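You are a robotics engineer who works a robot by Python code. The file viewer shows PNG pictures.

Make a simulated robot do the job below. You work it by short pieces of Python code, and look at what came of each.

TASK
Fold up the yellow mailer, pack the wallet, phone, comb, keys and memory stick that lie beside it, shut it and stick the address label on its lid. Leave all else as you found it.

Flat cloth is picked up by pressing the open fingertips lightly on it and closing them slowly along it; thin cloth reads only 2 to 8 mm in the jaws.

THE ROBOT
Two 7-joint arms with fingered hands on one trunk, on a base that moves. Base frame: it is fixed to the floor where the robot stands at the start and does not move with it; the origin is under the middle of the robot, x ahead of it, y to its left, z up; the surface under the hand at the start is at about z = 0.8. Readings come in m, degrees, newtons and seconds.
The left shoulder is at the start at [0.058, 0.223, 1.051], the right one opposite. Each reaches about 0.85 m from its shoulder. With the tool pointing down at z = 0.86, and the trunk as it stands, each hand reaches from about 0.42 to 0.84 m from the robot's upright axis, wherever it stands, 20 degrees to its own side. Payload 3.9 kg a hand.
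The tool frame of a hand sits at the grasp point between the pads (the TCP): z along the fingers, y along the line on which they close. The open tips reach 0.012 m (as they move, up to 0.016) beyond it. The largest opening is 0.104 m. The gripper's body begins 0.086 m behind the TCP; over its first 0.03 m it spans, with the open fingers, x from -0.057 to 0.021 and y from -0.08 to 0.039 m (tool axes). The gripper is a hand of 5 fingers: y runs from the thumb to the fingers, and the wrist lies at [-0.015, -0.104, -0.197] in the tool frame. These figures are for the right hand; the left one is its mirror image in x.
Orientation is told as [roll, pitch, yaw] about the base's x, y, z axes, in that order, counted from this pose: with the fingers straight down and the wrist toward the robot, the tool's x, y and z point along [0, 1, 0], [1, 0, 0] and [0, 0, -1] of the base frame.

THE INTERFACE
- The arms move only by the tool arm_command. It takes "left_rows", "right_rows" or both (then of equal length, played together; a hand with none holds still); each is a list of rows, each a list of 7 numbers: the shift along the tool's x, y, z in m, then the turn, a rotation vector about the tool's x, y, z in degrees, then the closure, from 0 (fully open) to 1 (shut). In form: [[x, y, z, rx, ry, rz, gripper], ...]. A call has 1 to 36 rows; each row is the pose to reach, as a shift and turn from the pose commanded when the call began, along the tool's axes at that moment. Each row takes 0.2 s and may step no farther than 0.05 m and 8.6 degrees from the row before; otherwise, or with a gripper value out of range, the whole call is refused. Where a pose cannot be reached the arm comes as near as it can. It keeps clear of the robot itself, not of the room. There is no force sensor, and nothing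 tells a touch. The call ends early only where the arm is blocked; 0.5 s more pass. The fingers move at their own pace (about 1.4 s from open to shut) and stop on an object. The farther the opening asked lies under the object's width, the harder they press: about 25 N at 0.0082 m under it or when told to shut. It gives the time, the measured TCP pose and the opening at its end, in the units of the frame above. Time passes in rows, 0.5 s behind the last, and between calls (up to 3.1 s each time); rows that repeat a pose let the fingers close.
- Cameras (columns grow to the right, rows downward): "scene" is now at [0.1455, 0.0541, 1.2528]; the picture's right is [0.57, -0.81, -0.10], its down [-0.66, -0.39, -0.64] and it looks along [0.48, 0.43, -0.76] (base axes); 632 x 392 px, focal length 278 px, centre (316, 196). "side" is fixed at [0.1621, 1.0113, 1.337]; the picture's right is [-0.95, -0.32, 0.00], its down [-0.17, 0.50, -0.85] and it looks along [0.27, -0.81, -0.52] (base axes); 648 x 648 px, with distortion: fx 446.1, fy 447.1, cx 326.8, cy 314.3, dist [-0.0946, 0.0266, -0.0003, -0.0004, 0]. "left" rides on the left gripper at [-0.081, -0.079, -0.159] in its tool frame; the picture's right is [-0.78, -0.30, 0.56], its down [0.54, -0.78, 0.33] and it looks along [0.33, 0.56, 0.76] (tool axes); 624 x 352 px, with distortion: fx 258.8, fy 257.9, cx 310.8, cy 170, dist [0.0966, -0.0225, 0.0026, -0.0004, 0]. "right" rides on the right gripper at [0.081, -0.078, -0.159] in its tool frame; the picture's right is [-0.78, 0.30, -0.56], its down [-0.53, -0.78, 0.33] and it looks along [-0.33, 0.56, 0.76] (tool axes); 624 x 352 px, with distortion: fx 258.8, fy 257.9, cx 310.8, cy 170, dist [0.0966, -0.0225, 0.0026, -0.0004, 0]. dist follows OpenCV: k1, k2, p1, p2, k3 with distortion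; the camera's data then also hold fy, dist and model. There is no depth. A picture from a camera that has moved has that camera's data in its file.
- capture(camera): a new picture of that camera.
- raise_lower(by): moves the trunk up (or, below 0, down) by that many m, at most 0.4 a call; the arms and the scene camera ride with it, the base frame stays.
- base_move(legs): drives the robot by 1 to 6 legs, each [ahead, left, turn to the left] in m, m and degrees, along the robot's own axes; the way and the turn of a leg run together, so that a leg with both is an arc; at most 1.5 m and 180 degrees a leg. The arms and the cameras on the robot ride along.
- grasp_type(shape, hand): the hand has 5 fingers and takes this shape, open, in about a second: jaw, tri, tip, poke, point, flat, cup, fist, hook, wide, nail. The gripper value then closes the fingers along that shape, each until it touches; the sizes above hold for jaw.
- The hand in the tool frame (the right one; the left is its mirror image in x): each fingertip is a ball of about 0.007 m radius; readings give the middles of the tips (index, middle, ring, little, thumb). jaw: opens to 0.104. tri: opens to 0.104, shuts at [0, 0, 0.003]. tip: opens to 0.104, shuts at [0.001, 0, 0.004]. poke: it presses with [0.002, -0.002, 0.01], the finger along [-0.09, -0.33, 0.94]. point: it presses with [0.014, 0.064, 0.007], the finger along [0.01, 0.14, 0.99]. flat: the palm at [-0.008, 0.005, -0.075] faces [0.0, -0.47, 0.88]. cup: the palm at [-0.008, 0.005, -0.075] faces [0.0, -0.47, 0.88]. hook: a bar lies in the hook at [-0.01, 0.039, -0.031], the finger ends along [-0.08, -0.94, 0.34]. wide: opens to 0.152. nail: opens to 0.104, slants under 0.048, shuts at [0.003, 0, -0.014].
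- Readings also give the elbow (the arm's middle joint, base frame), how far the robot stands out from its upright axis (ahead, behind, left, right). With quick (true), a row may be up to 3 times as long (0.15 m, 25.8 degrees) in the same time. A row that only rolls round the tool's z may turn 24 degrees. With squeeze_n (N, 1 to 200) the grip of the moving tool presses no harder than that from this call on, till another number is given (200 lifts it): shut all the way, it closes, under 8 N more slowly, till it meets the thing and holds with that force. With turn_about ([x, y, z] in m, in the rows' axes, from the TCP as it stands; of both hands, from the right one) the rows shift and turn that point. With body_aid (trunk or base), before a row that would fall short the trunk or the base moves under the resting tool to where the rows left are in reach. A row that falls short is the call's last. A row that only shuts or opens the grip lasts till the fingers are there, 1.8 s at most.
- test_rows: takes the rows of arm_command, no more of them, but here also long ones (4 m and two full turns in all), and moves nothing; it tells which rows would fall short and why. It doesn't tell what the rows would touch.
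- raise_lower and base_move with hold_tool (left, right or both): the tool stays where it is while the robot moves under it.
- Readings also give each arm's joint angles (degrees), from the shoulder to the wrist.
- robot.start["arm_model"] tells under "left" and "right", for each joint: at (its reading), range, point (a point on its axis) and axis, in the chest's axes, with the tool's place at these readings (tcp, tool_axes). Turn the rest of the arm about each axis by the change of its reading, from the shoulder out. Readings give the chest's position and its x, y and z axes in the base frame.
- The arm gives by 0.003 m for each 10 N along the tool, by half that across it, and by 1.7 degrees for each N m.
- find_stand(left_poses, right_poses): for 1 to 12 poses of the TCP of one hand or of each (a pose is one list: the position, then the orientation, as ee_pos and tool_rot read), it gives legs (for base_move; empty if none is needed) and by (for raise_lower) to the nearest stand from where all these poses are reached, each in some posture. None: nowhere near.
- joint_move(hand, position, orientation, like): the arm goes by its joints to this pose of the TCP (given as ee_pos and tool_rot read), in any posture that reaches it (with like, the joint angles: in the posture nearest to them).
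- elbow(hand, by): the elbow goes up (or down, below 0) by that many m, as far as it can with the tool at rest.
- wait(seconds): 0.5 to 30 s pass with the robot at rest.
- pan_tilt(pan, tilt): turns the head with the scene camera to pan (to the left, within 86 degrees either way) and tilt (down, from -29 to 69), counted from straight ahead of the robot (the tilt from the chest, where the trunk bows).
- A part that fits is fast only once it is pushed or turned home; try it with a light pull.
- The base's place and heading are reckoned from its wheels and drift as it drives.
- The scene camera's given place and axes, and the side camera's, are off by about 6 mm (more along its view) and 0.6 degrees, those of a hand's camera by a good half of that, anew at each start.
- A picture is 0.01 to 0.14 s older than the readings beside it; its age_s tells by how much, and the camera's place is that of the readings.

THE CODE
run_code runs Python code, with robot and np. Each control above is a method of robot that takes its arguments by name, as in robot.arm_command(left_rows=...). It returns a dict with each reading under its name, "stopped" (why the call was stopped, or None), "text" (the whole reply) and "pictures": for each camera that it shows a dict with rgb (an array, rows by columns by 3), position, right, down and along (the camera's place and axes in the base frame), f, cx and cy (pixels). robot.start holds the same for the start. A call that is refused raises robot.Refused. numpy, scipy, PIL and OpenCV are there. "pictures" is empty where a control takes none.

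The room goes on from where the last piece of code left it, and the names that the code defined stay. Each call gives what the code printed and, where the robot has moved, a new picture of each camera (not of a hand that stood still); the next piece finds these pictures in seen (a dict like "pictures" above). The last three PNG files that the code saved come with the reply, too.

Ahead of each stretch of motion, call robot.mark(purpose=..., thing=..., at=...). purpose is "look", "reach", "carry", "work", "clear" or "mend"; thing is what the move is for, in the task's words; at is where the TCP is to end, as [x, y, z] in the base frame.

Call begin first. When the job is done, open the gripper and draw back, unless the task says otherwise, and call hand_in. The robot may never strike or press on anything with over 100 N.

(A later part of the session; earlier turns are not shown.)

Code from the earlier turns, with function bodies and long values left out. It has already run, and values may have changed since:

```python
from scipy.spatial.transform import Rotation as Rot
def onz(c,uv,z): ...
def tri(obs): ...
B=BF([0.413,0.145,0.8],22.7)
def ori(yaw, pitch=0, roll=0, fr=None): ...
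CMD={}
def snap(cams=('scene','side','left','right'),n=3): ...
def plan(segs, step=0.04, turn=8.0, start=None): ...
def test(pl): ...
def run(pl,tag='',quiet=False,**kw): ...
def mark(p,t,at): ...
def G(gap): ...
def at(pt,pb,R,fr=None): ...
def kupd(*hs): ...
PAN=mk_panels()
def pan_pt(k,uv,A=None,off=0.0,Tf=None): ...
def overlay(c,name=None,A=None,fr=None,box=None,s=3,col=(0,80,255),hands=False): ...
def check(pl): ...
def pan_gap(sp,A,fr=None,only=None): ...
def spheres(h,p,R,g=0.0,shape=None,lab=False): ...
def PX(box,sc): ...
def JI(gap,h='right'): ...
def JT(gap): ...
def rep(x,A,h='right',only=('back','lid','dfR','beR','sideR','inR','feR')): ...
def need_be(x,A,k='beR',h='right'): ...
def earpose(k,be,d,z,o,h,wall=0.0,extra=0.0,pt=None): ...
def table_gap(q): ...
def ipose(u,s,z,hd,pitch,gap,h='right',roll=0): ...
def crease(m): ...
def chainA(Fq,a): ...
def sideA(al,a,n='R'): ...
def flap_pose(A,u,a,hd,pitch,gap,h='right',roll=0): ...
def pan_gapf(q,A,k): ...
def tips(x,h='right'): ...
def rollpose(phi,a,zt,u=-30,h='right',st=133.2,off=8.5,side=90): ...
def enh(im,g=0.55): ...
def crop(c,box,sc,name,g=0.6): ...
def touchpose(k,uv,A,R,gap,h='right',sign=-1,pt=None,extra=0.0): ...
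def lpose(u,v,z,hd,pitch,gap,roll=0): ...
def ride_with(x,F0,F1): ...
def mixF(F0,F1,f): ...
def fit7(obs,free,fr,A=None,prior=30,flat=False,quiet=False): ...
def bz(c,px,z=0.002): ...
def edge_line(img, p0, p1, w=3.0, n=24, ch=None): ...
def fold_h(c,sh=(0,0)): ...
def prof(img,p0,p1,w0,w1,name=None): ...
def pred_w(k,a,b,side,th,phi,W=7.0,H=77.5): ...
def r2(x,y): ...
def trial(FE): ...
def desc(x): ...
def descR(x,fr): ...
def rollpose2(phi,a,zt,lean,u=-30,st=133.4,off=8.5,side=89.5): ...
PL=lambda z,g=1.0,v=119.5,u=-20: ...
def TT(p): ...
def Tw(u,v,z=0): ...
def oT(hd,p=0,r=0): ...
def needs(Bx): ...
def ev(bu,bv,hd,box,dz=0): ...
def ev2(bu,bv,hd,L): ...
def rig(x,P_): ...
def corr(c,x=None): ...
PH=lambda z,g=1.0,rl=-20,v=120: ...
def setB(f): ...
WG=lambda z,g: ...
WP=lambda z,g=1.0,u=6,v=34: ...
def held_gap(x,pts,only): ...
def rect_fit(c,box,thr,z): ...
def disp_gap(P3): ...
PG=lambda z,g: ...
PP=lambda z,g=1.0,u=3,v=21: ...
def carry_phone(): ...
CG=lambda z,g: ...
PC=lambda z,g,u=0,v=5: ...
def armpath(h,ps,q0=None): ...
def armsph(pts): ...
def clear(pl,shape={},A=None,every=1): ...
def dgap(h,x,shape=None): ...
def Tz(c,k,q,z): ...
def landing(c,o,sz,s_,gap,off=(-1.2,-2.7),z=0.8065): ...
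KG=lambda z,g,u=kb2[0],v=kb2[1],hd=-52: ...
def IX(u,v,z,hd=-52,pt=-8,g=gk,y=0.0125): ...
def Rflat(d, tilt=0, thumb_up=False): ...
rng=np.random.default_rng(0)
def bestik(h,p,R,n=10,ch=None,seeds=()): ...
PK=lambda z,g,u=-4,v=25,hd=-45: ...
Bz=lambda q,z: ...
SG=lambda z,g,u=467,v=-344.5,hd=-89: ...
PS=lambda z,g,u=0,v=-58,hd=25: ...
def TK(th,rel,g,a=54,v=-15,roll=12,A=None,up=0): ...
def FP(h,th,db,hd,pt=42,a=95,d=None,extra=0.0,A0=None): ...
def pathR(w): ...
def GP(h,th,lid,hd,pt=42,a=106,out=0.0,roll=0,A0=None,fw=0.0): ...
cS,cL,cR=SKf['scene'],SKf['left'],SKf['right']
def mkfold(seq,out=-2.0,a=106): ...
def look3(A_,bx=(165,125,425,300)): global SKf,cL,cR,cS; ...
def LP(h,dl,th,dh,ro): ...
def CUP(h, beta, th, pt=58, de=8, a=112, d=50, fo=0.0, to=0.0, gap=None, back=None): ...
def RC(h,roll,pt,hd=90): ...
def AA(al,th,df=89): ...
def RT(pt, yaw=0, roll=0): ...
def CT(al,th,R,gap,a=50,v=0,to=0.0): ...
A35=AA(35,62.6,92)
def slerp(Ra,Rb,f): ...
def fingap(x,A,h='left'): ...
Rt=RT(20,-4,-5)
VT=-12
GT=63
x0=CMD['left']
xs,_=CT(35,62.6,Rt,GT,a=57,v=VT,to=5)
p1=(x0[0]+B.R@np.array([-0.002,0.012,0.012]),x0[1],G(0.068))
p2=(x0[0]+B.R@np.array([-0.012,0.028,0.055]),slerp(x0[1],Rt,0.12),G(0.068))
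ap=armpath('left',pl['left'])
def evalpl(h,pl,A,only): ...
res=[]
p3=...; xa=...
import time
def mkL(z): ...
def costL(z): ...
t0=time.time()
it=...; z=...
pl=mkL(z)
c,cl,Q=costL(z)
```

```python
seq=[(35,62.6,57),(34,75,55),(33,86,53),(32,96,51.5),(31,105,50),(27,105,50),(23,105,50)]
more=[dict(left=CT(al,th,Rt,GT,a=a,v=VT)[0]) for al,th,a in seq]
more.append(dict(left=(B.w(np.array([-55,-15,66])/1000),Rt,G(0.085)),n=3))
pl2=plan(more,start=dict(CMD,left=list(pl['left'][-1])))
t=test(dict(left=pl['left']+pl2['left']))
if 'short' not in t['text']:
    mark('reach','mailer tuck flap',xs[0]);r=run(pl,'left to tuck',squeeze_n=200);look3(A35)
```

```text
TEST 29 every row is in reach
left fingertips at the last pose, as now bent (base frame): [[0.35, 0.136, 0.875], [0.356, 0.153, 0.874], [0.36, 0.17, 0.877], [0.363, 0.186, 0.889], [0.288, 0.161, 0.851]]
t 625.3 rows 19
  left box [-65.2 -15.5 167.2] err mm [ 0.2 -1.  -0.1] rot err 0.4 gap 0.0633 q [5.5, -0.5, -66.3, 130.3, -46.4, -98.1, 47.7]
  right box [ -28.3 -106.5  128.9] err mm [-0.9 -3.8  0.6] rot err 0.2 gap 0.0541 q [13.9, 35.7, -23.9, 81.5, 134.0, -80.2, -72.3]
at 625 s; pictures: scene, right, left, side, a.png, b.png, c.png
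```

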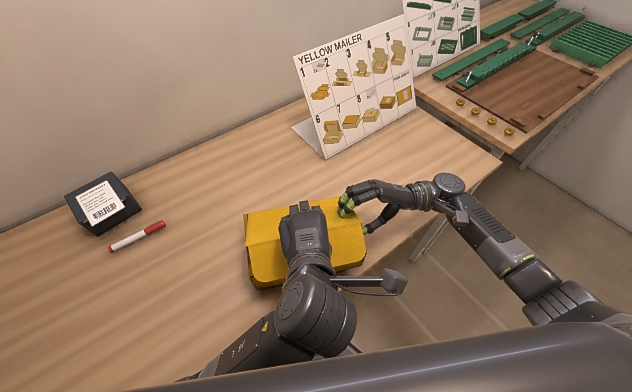

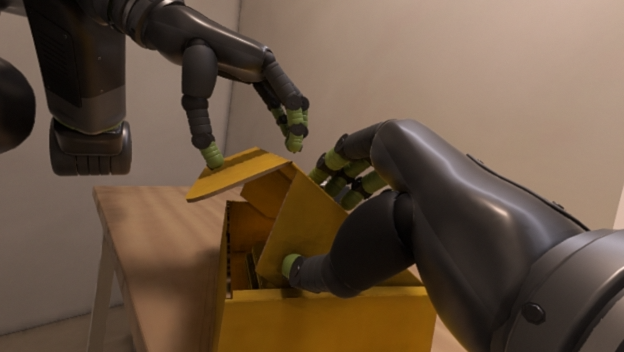

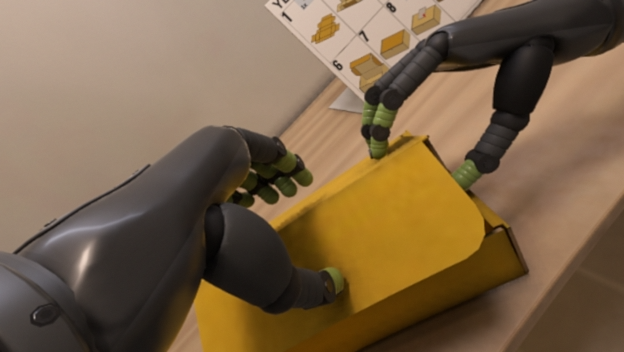

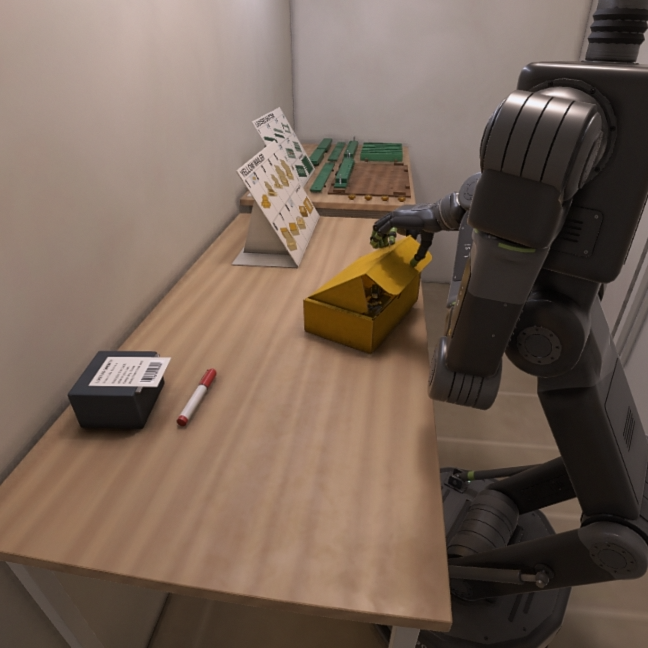

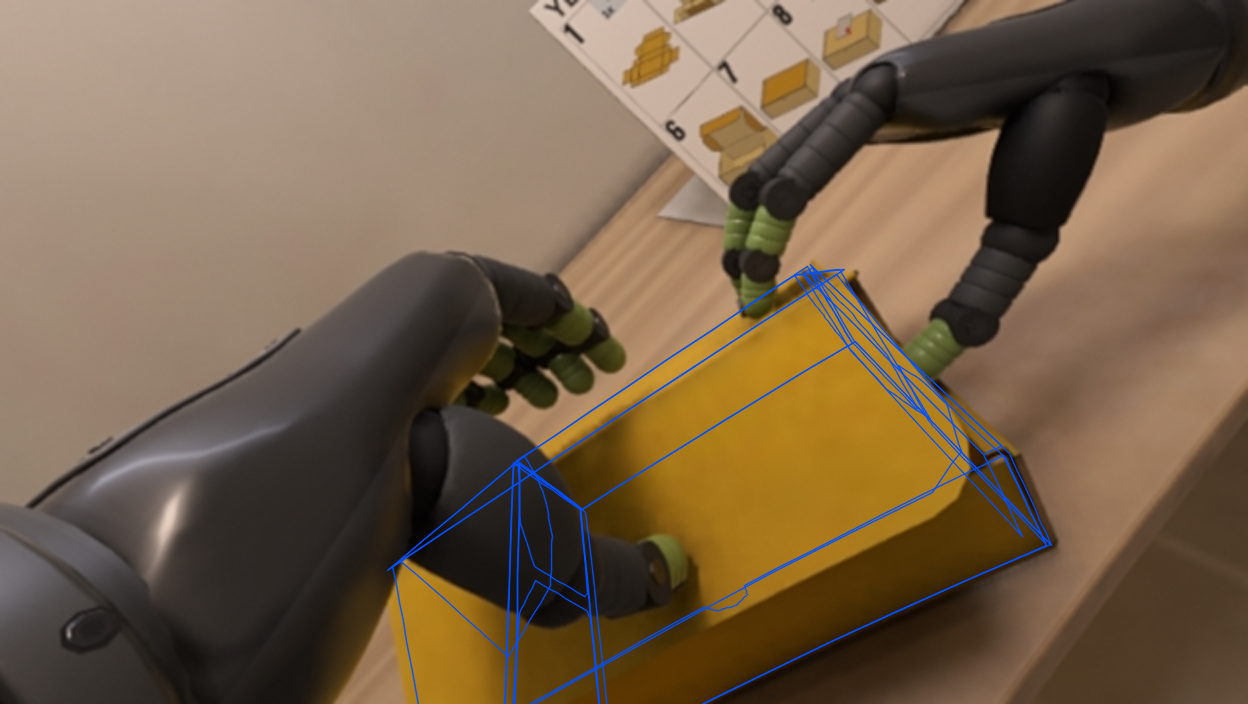

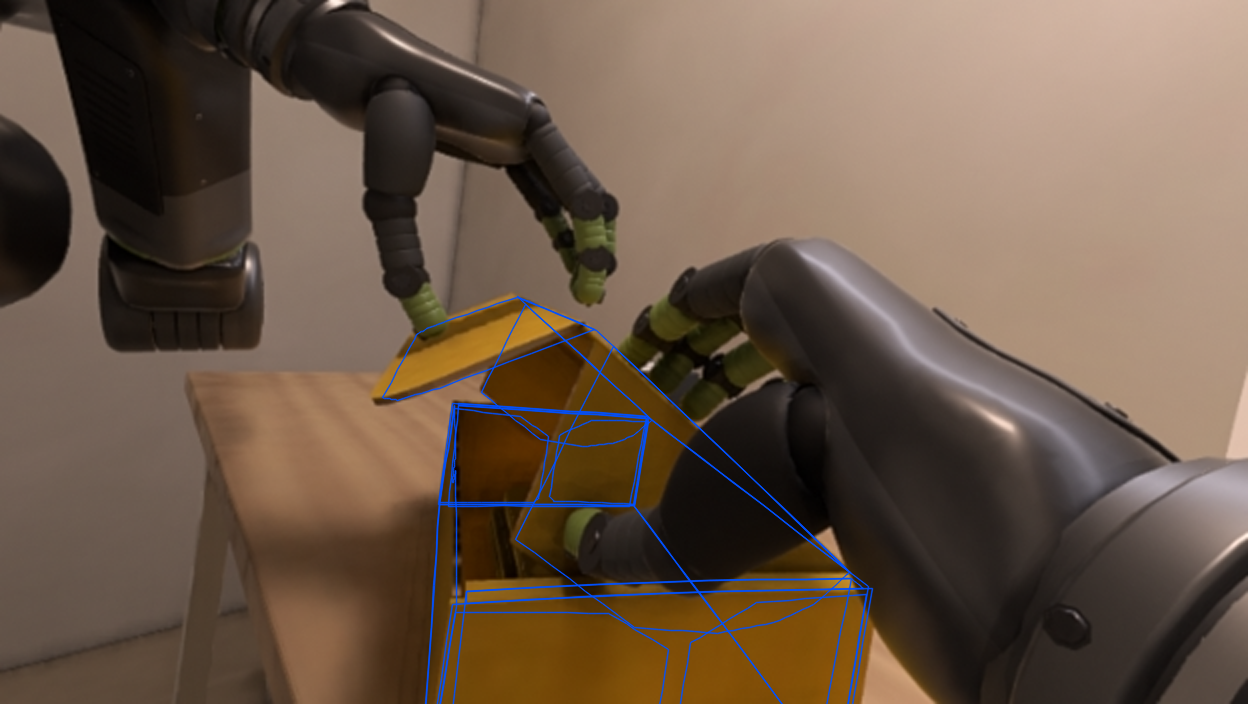

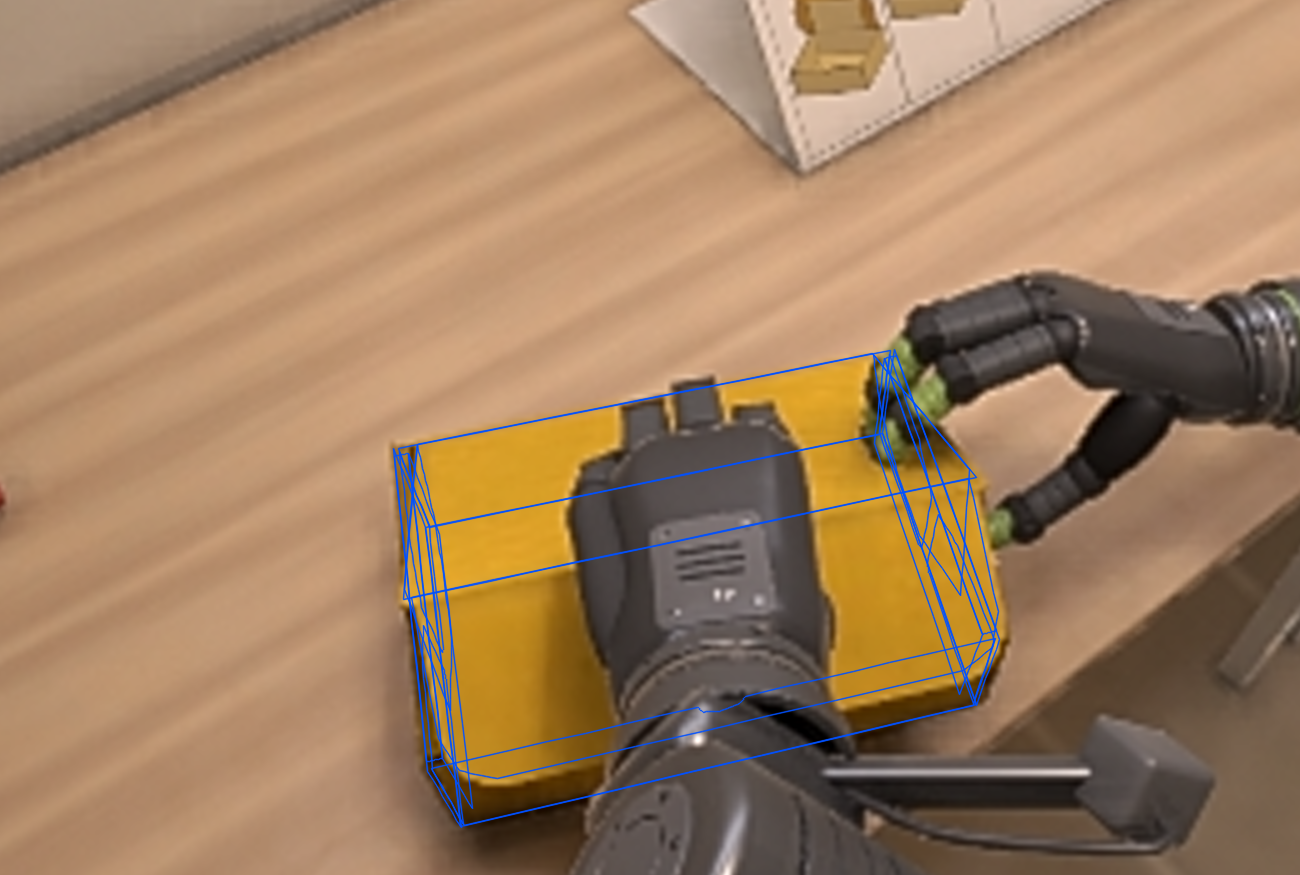

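```python
cD=snap(('side',),3)['side']
crop(cL,(380,110,560,300),6,'a.png');crop(cR,(170,130,450,352),4,'b.png')
overlay(cD,'c.png',A=A35,box=(290,225,445,365),s=7)
```

```text
at 625 s; pictures: a.png, b.png, c.png
```

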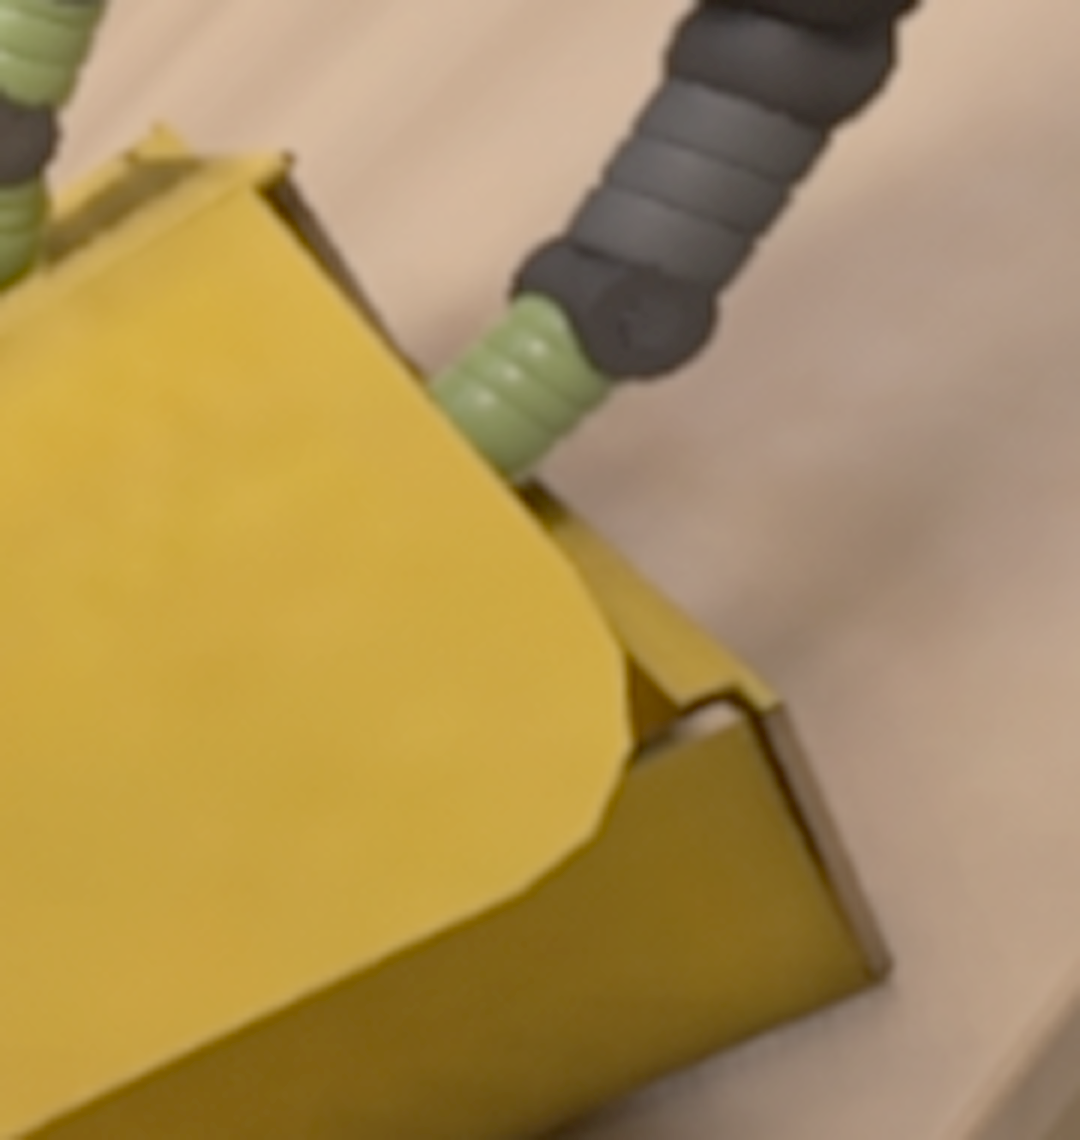

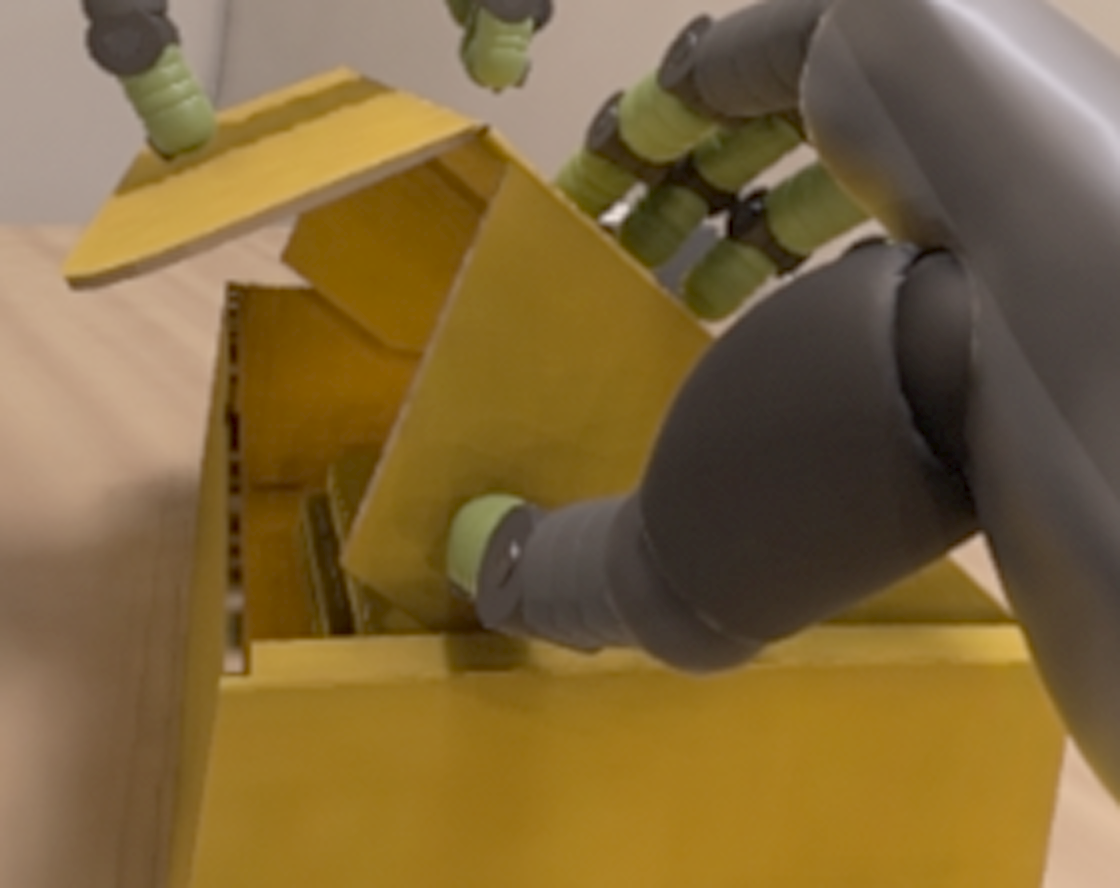

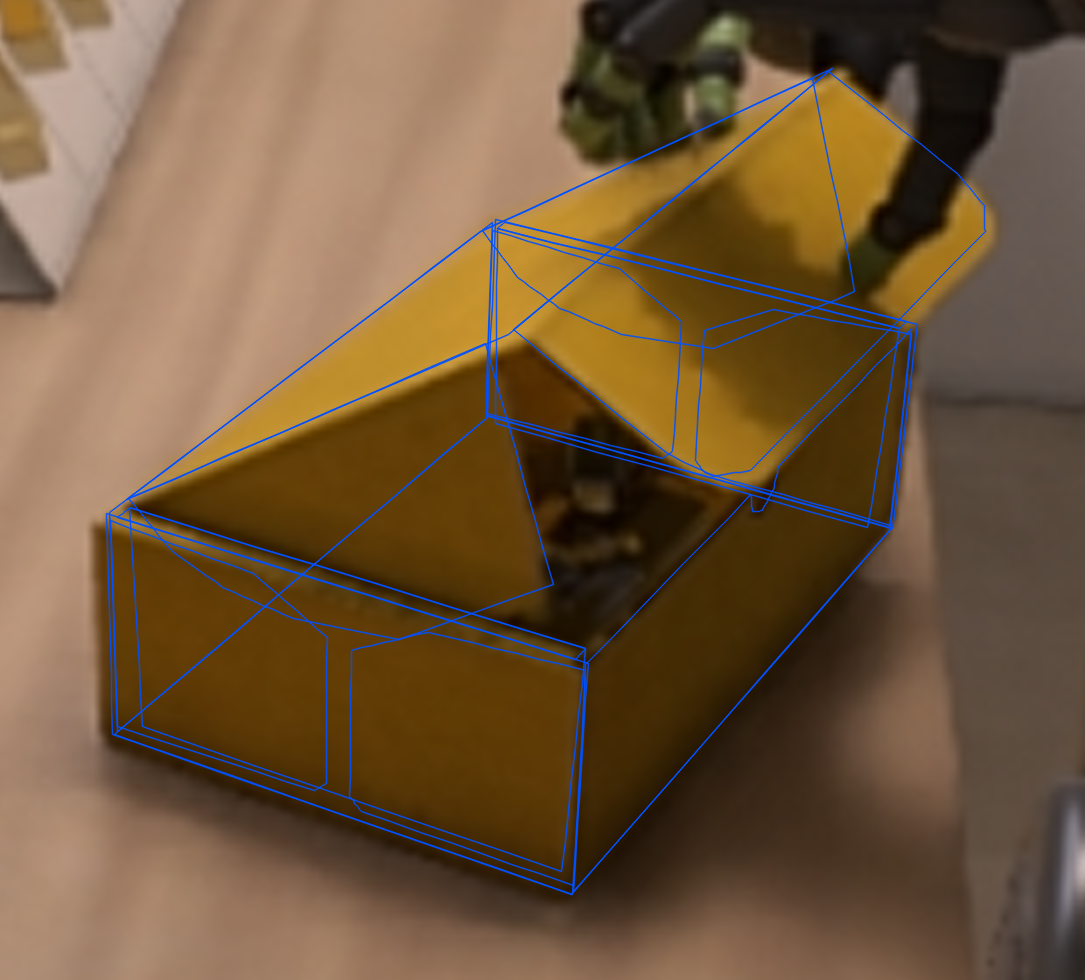

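```python
pL=PX((380,110),6);pR=PX((170,130),4);pD=PX((290,225),7)
def tb(obs):
    o=tri(obs);p=o[0] if isinstance(o,tuple) else o
    return (B.b(np.array(p))*1000).round(1)
print('lid FR',tb([(cL,pL(287,157)),(cR,pR(487,127))]),(pan_pt('lid',[309,-113],A35)*1000).round(1))
print('tuck tip R',tb([(cL,pL(522,890)),(cR,pR(66,272))]),tb([(cL,pL(595,833)),(cR,pR(66,272))]),(pan_pt('tuck',[381,-91],A35)*1000).round(1))
print('side FR top',tb([(cL,pL(780,708)),(cR,pR(215,690))]))
print('strip FR in',tb([(cL,pL(681,708)),(cR,pR(252,642))]))
print('front wall top R',tb([(cL,pL(745,712)),(cR,pR(234,668))]))
print('bottom FR',(B.b(np.array(onz(cL,pL(888,970),0.8005)))*1000).round(1))
print('lid FL',tb([(cR,pR(345,68)),(cD,pD(525,338))]),'tuck tip L',tb([(cR,pR(118,190)),(cD,pD(770,478))]))
```

```text
lid FR [ -50.  -113.8  167. ] [ -44.8 -113.   165.9]
tuck tip R [-113.6  -85.5  131.1] [-112.8  -93.7  133. ] [-108.6  -91.   132.6]
side FR top [ -81.9 -124.6   79.1]
strip FR in [ -77.2 -116.3   80.9]
front wall top R [ -80.1 -121.3   79.8]
bottom FR [[ -82.6 -125.2    0. ]]
lid FL [-52.7  98.6 163.6] tuck tip L [-117.6   70.3  120.3]
at 625 s; pictures: none, as the robot has not moved
```

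```python
PAN['lid']=('back',(157,0),(0,-1),[(157,-113),(312,-113),(312,113),(157,113)])
PAN['tuck']=('lid',(312,0),(0,-1),[(312,-110),(365,-109.5),(378,-104),(384,-91),(384,91),(378,104),(365,109.5),(312,110)])
def CT(al,th,R,gap,a=50,v=0,to=0.0):
    A=AA(al,th);tp=B.w(pan_pt('tuck',[312+a,v],A,off=-(8.25+to)))
    return (tp-R@JT(gap/1000),R,G(gap/1000)),A
A35=AA(34.5,63.4,91);A39=AA(38,66,91)
print(rep(CMD['left'],A35,'left',only=('lid','tuck')))
Rb=ori(90,36,3);gb=0.042
xb=(at(JI(gb),np.array([95,-2,62])/1000,Rb),Rb,G(gb))
g=pan_gapf(spheres('right',*xb),A35,'back');xb=(xb[0]-B.R@np.array([(g-1.5)/1000,0,0]),Rb,G(gb))
q,lab=spheres('right',*xb,lab=True)
for l in np.unique(lab): print(l,{k:v[0] for k,v in pan_gap(q[lab==l],A39,only=['back','lid','sideR']).items()},'low %.0f'%((q[lab==l,2]-q[lab==l,3]).min()*1000-800.5))
print(tips(xb))
x0=CMD['right']
p1=(x0[0]+B.R@np.array([0.002,-0.016,0.012]),x0[1],G(0.066))
p2=(B.w(np.array([30,-130,138])/1000),slerp(x0[1],Rb,0.3),G(0.066))
p3=(B.w(np.array([105,-105,100])/1000),slerp(x0[1],Rb,0.75),G(0.055))
p4=(xb[0]+B.R@np.array([0.012,-0.008,0.008]),Rb,G(gb))
pl=plan([dict(right=p1,n=2),dict(right=p2),dict(right=p3),dict(right=p4),dict(right=xb,n=2)])
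ap=armpath('right',pl['right'])
for x,a in zip(pl['right'],ap): print((B.b(x[0])*1000).round(),rep(x,A39,only=('lid','back','dfR','sideR')),'e%.4f m%.0f'%(a[1],a[2]),a[0].round())
check(pl);t=test(pl)
```

```text
low 143 thumb | lid 12fi tuck 4th
cam {'back': 75, 'lid': 67, 'sideR': 73} low 118
fing {'back': 18, 'lid': 19, 'sideR': 86} low 53
flange {'back': 36, 'lid': 41, 'sideR': 35} low 92
index {'back': 2, 'lid': 2, 'sideR': 83} low 55
palm {'back': 26, 'lid': 26, 'sideR': 26} low 96
thumb {'back': 4, 'lid': 4, 'sideR': 23} low 21
wrist {'back': 81, 'lid': 88, 'sideR': 79} low 97
(array([89., -2., 62.]), array([ 95., -49.,  29.]))
[ -26. -111.  134.] low 94 wrist | back 80fi lid -1in dfR 8th sideR 16th e0.0000 m30 [ 14.  36. -24.  82. 134. -80. -72.]
[ -25. -119.  140.] low 100 thumb | back 85fi lid 6in dfR 15in sideR 23th e0.0000 m29 [ 15.  37. -23.  82. 135. -81. -71.]
[   2. -124.  139.] low 99 thumb | back 77fi lid 20in dfR 23in sideR 27th e0.0000 m31 [ 21.  36. -25.  76. 132. -84. -73.]
[  30. -130.  138.] low 98 thumb | back 65th lid 34in dfR 32th sideR 31th e0.0000 m29 [ 27.  34. -27.  70. 129. -86. -75.]
[  55. -122.  125.] low 88 thumb | back 35th lid 25th dfR 24th sideR 19th e0.0000 m28 [ 32.  31. -29.  64. 125. -87. -79.]
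[  80. -113.  113.] low 77 thumb | back 9th lid 16th dfR 16th sideR 7th e0.0000 m27 [ 37.  27. -31.  57. 121. -88. -84.]
[ 105. -105.  100.] low 67 thumb | back 14th lid 19th dfR 20th sideR 14th e0.0000 m26 [ 42.  23. -34.  49. 117. -89. -90.]
[106. -81.  85.] low 54 thumb | back 15th lid 17th dfR 18th sideR 16th e0.0000 m29 [ 42.  22. -35.  50. 115. -86. -91.]
[107. -58.  70.] low 41 thumb | back 15in lid 15in dfR 18th sideR 19th e0.0000 m32 [ 41.  19. -37.  51. 112. -83. -93.]
[107. -34.  56.] low 29 thumb | back 13in lid 14in dfR 22th sideR 27th e0.0000 m35 [ 41.  17. -38.  51. 110. -80. -95.]
[101. -30.  52.] low 25 thumb | back 7in lid 8in dfR 18th sideR 25th e0.0000 m36 [ 39.  17. -38.  53. 110. -79. -94.]
[ 95. -26.  48.] low 21 thumb | back 2in lid 2in dfR 15th sideR 23th e0.0000 m37 [ 38.  18. -38.  54. 110. -78. -94.]
min hand gap 0.052 at row 0
TEST 12 every row is in reach
right fingertips at the last pose, as now bent (base frame): [[0.464, 0.142, 0.865], [0.48, 0.138, 0.864], [0.496, 0.13, 0.864], [0.509, 0.121, 0.874], [0.458, 0.084, 0.824]]
at 625 s; pictures: scene, side
```

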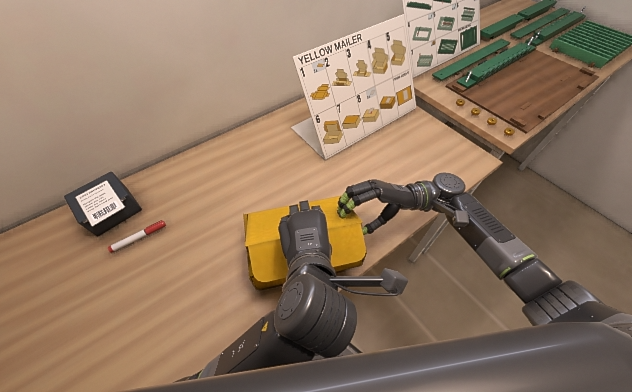

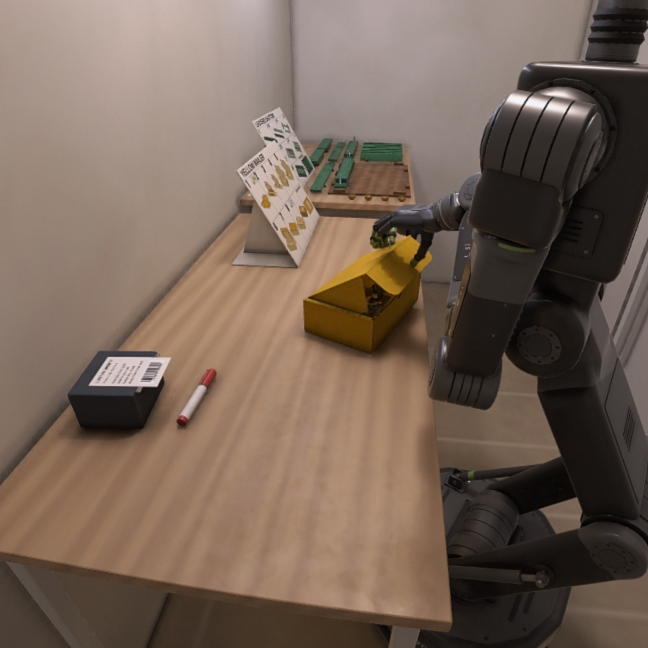

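```python
p3=(B.w(np.array([110,-108,106])/1000),slerp(x0[1],Rb,0.75),G(0.055))
pl=plan([dict(right=p1,n=2),dict(right=p2),dict(right=p3),dict(right=p4),dict(right=xb,n=2)])
kupd('left')
mark('reach','mailer back wall',xb[0]);r=run(pl,'right to back wall');look3(A39)
cD=snap(('side',),3)['side'];overlay(cD,'c.png',A=A39,box=(280,215,445,365),s=7)
```

```text
t 628.9 rows 12
  left box [-63.6 -15.1 167.5] err mm [ 1.7 -0.1  0.3] rot err 0.3 gap 0.0627 q [5.5, -0.6, -66.3, 130.0, -46.2, -98.0, 47.7]
  right box [ 94.6 -25.6  46.6] err mm [-0.9  0.6 -1.1] rot err 0.1 gap 0.0427 q [38.2, 18.1, -38.6, 54.3, 110.2, -78.2, -94.3]
at 629 s; pictures: scene, right, side, a.png, b.png, c.png
```

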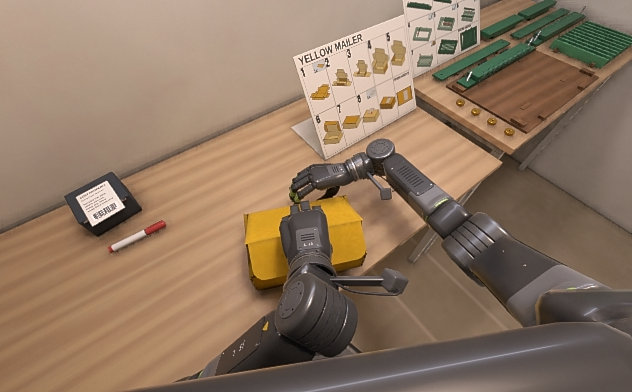

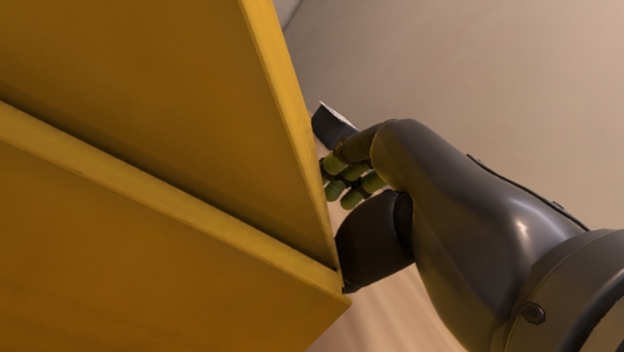

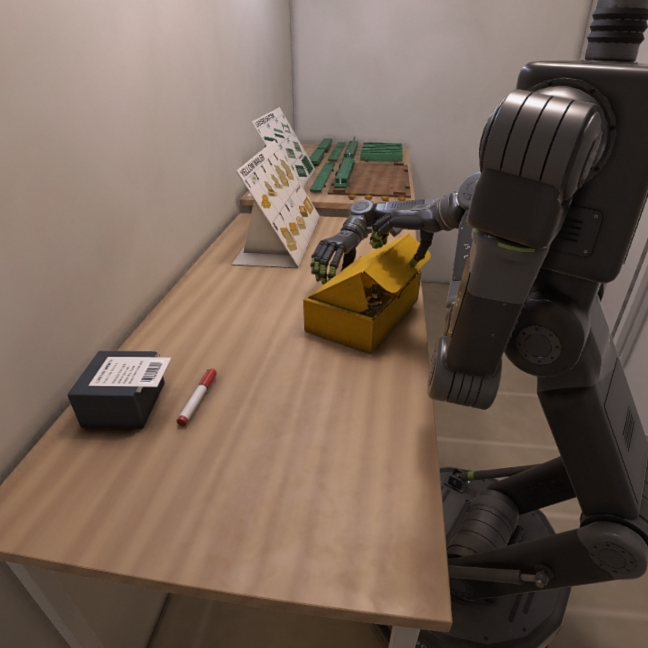

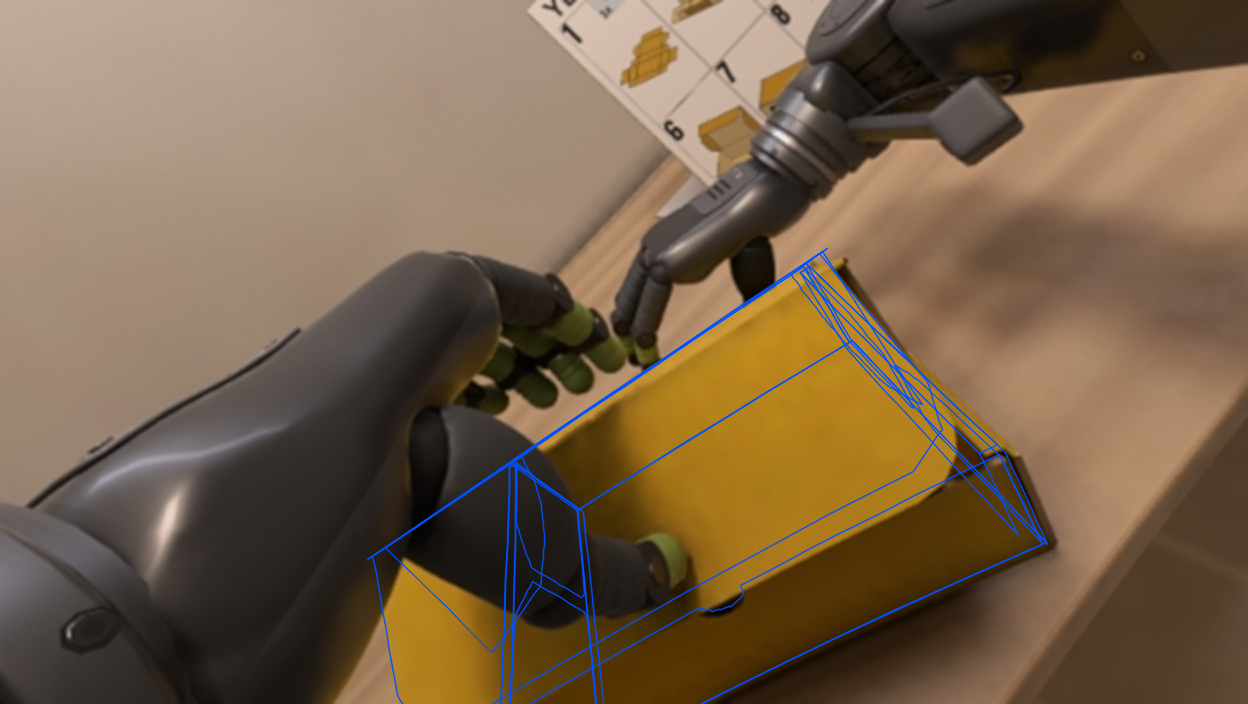

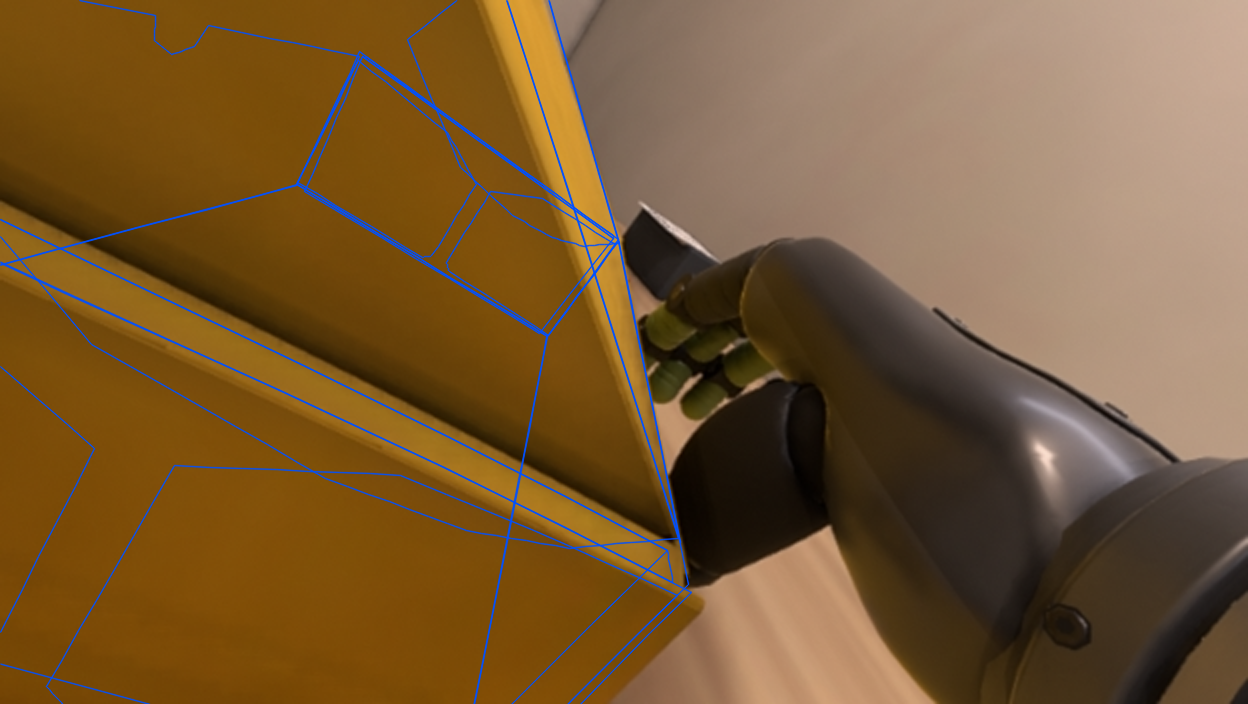

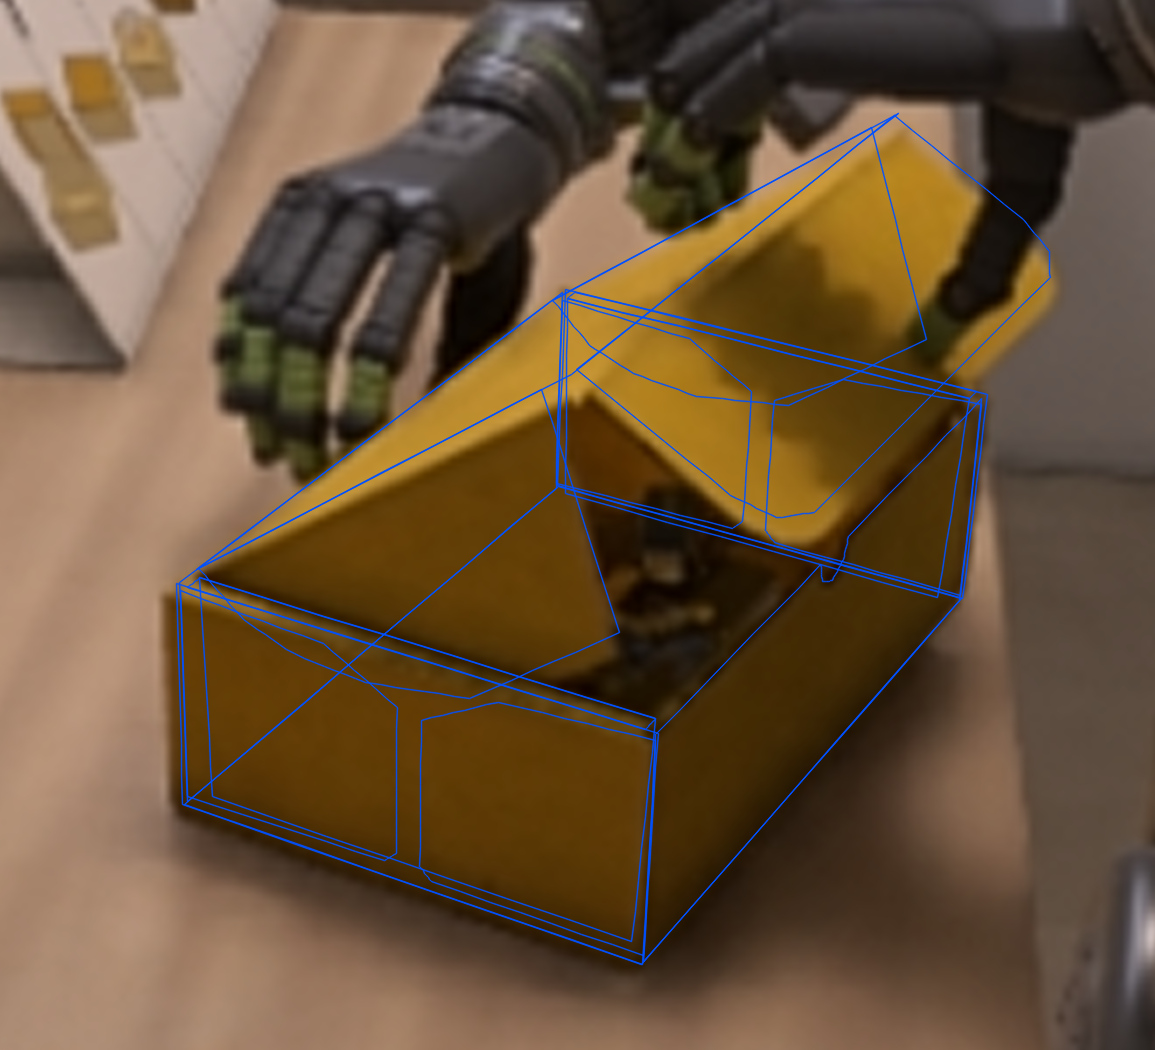

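```python
seq=[(35.2,70,56.5),(34.6,78,55),(33.8,86,53.5),(33,94,52),(32,102,51),(31.2,109,50)]
pl=plan([dict(left=CT(al,th,Rt,GT,a=a,v=VT)[0]) for al,th,a in seq]+[dict(left=CT(31.2,109,Rt,GT,a=50,v=VT)[0])])
for x,(al,th,a) in zip(pl['left'],seq): print(rep(x,AA(al,th),'left',only=('lid','tuck','front')))
check(pl)
mark('work','mailer tuck flap',pl['left'][-1][0]);r=run(pl,'bend tuck')
A31=AA(31.2,109,90);look3(A31)
cD=snap(('side',),3)['side'];overlay(cD,'c.png',A=A31,box=(280,215,445,365),s=7)
```

```text
low 134 thumb | front 59th lid 5fi tuck -1th
low 126 thumb | front 50th lid 2fi tuck -1th
low 119 thumb | front 42th lid 1fi tuck -1th
low 113 thumb | front 35th lid 1fi tuck -1th
low 107 thumb | front 29th lid 1fi tuck -1th
low 103 thumb | front 26th lid 1fi tuck -1th
min hand gap 0.075 at row 5
t 630.7 rows 7
  left box [-35.2 -14.3 128.4] err mm [0.1 0.3 0.9] rot err 0.3 gap 0.0654 q [6.3, 3.2, -62.6, 124.2, -41.5, -90.6, 52.9]
  right box [ 95.  -25.4  46.7] err mm [-0.4  0.8 -1. ] rot err 0.1 gap 0.0427 q [38.4, 17.9, -38.6, 54.1, 110.1, -78.3, -94.3]
at 631 s; pictures: scene, left, side, a.png, b.png, c.png
```

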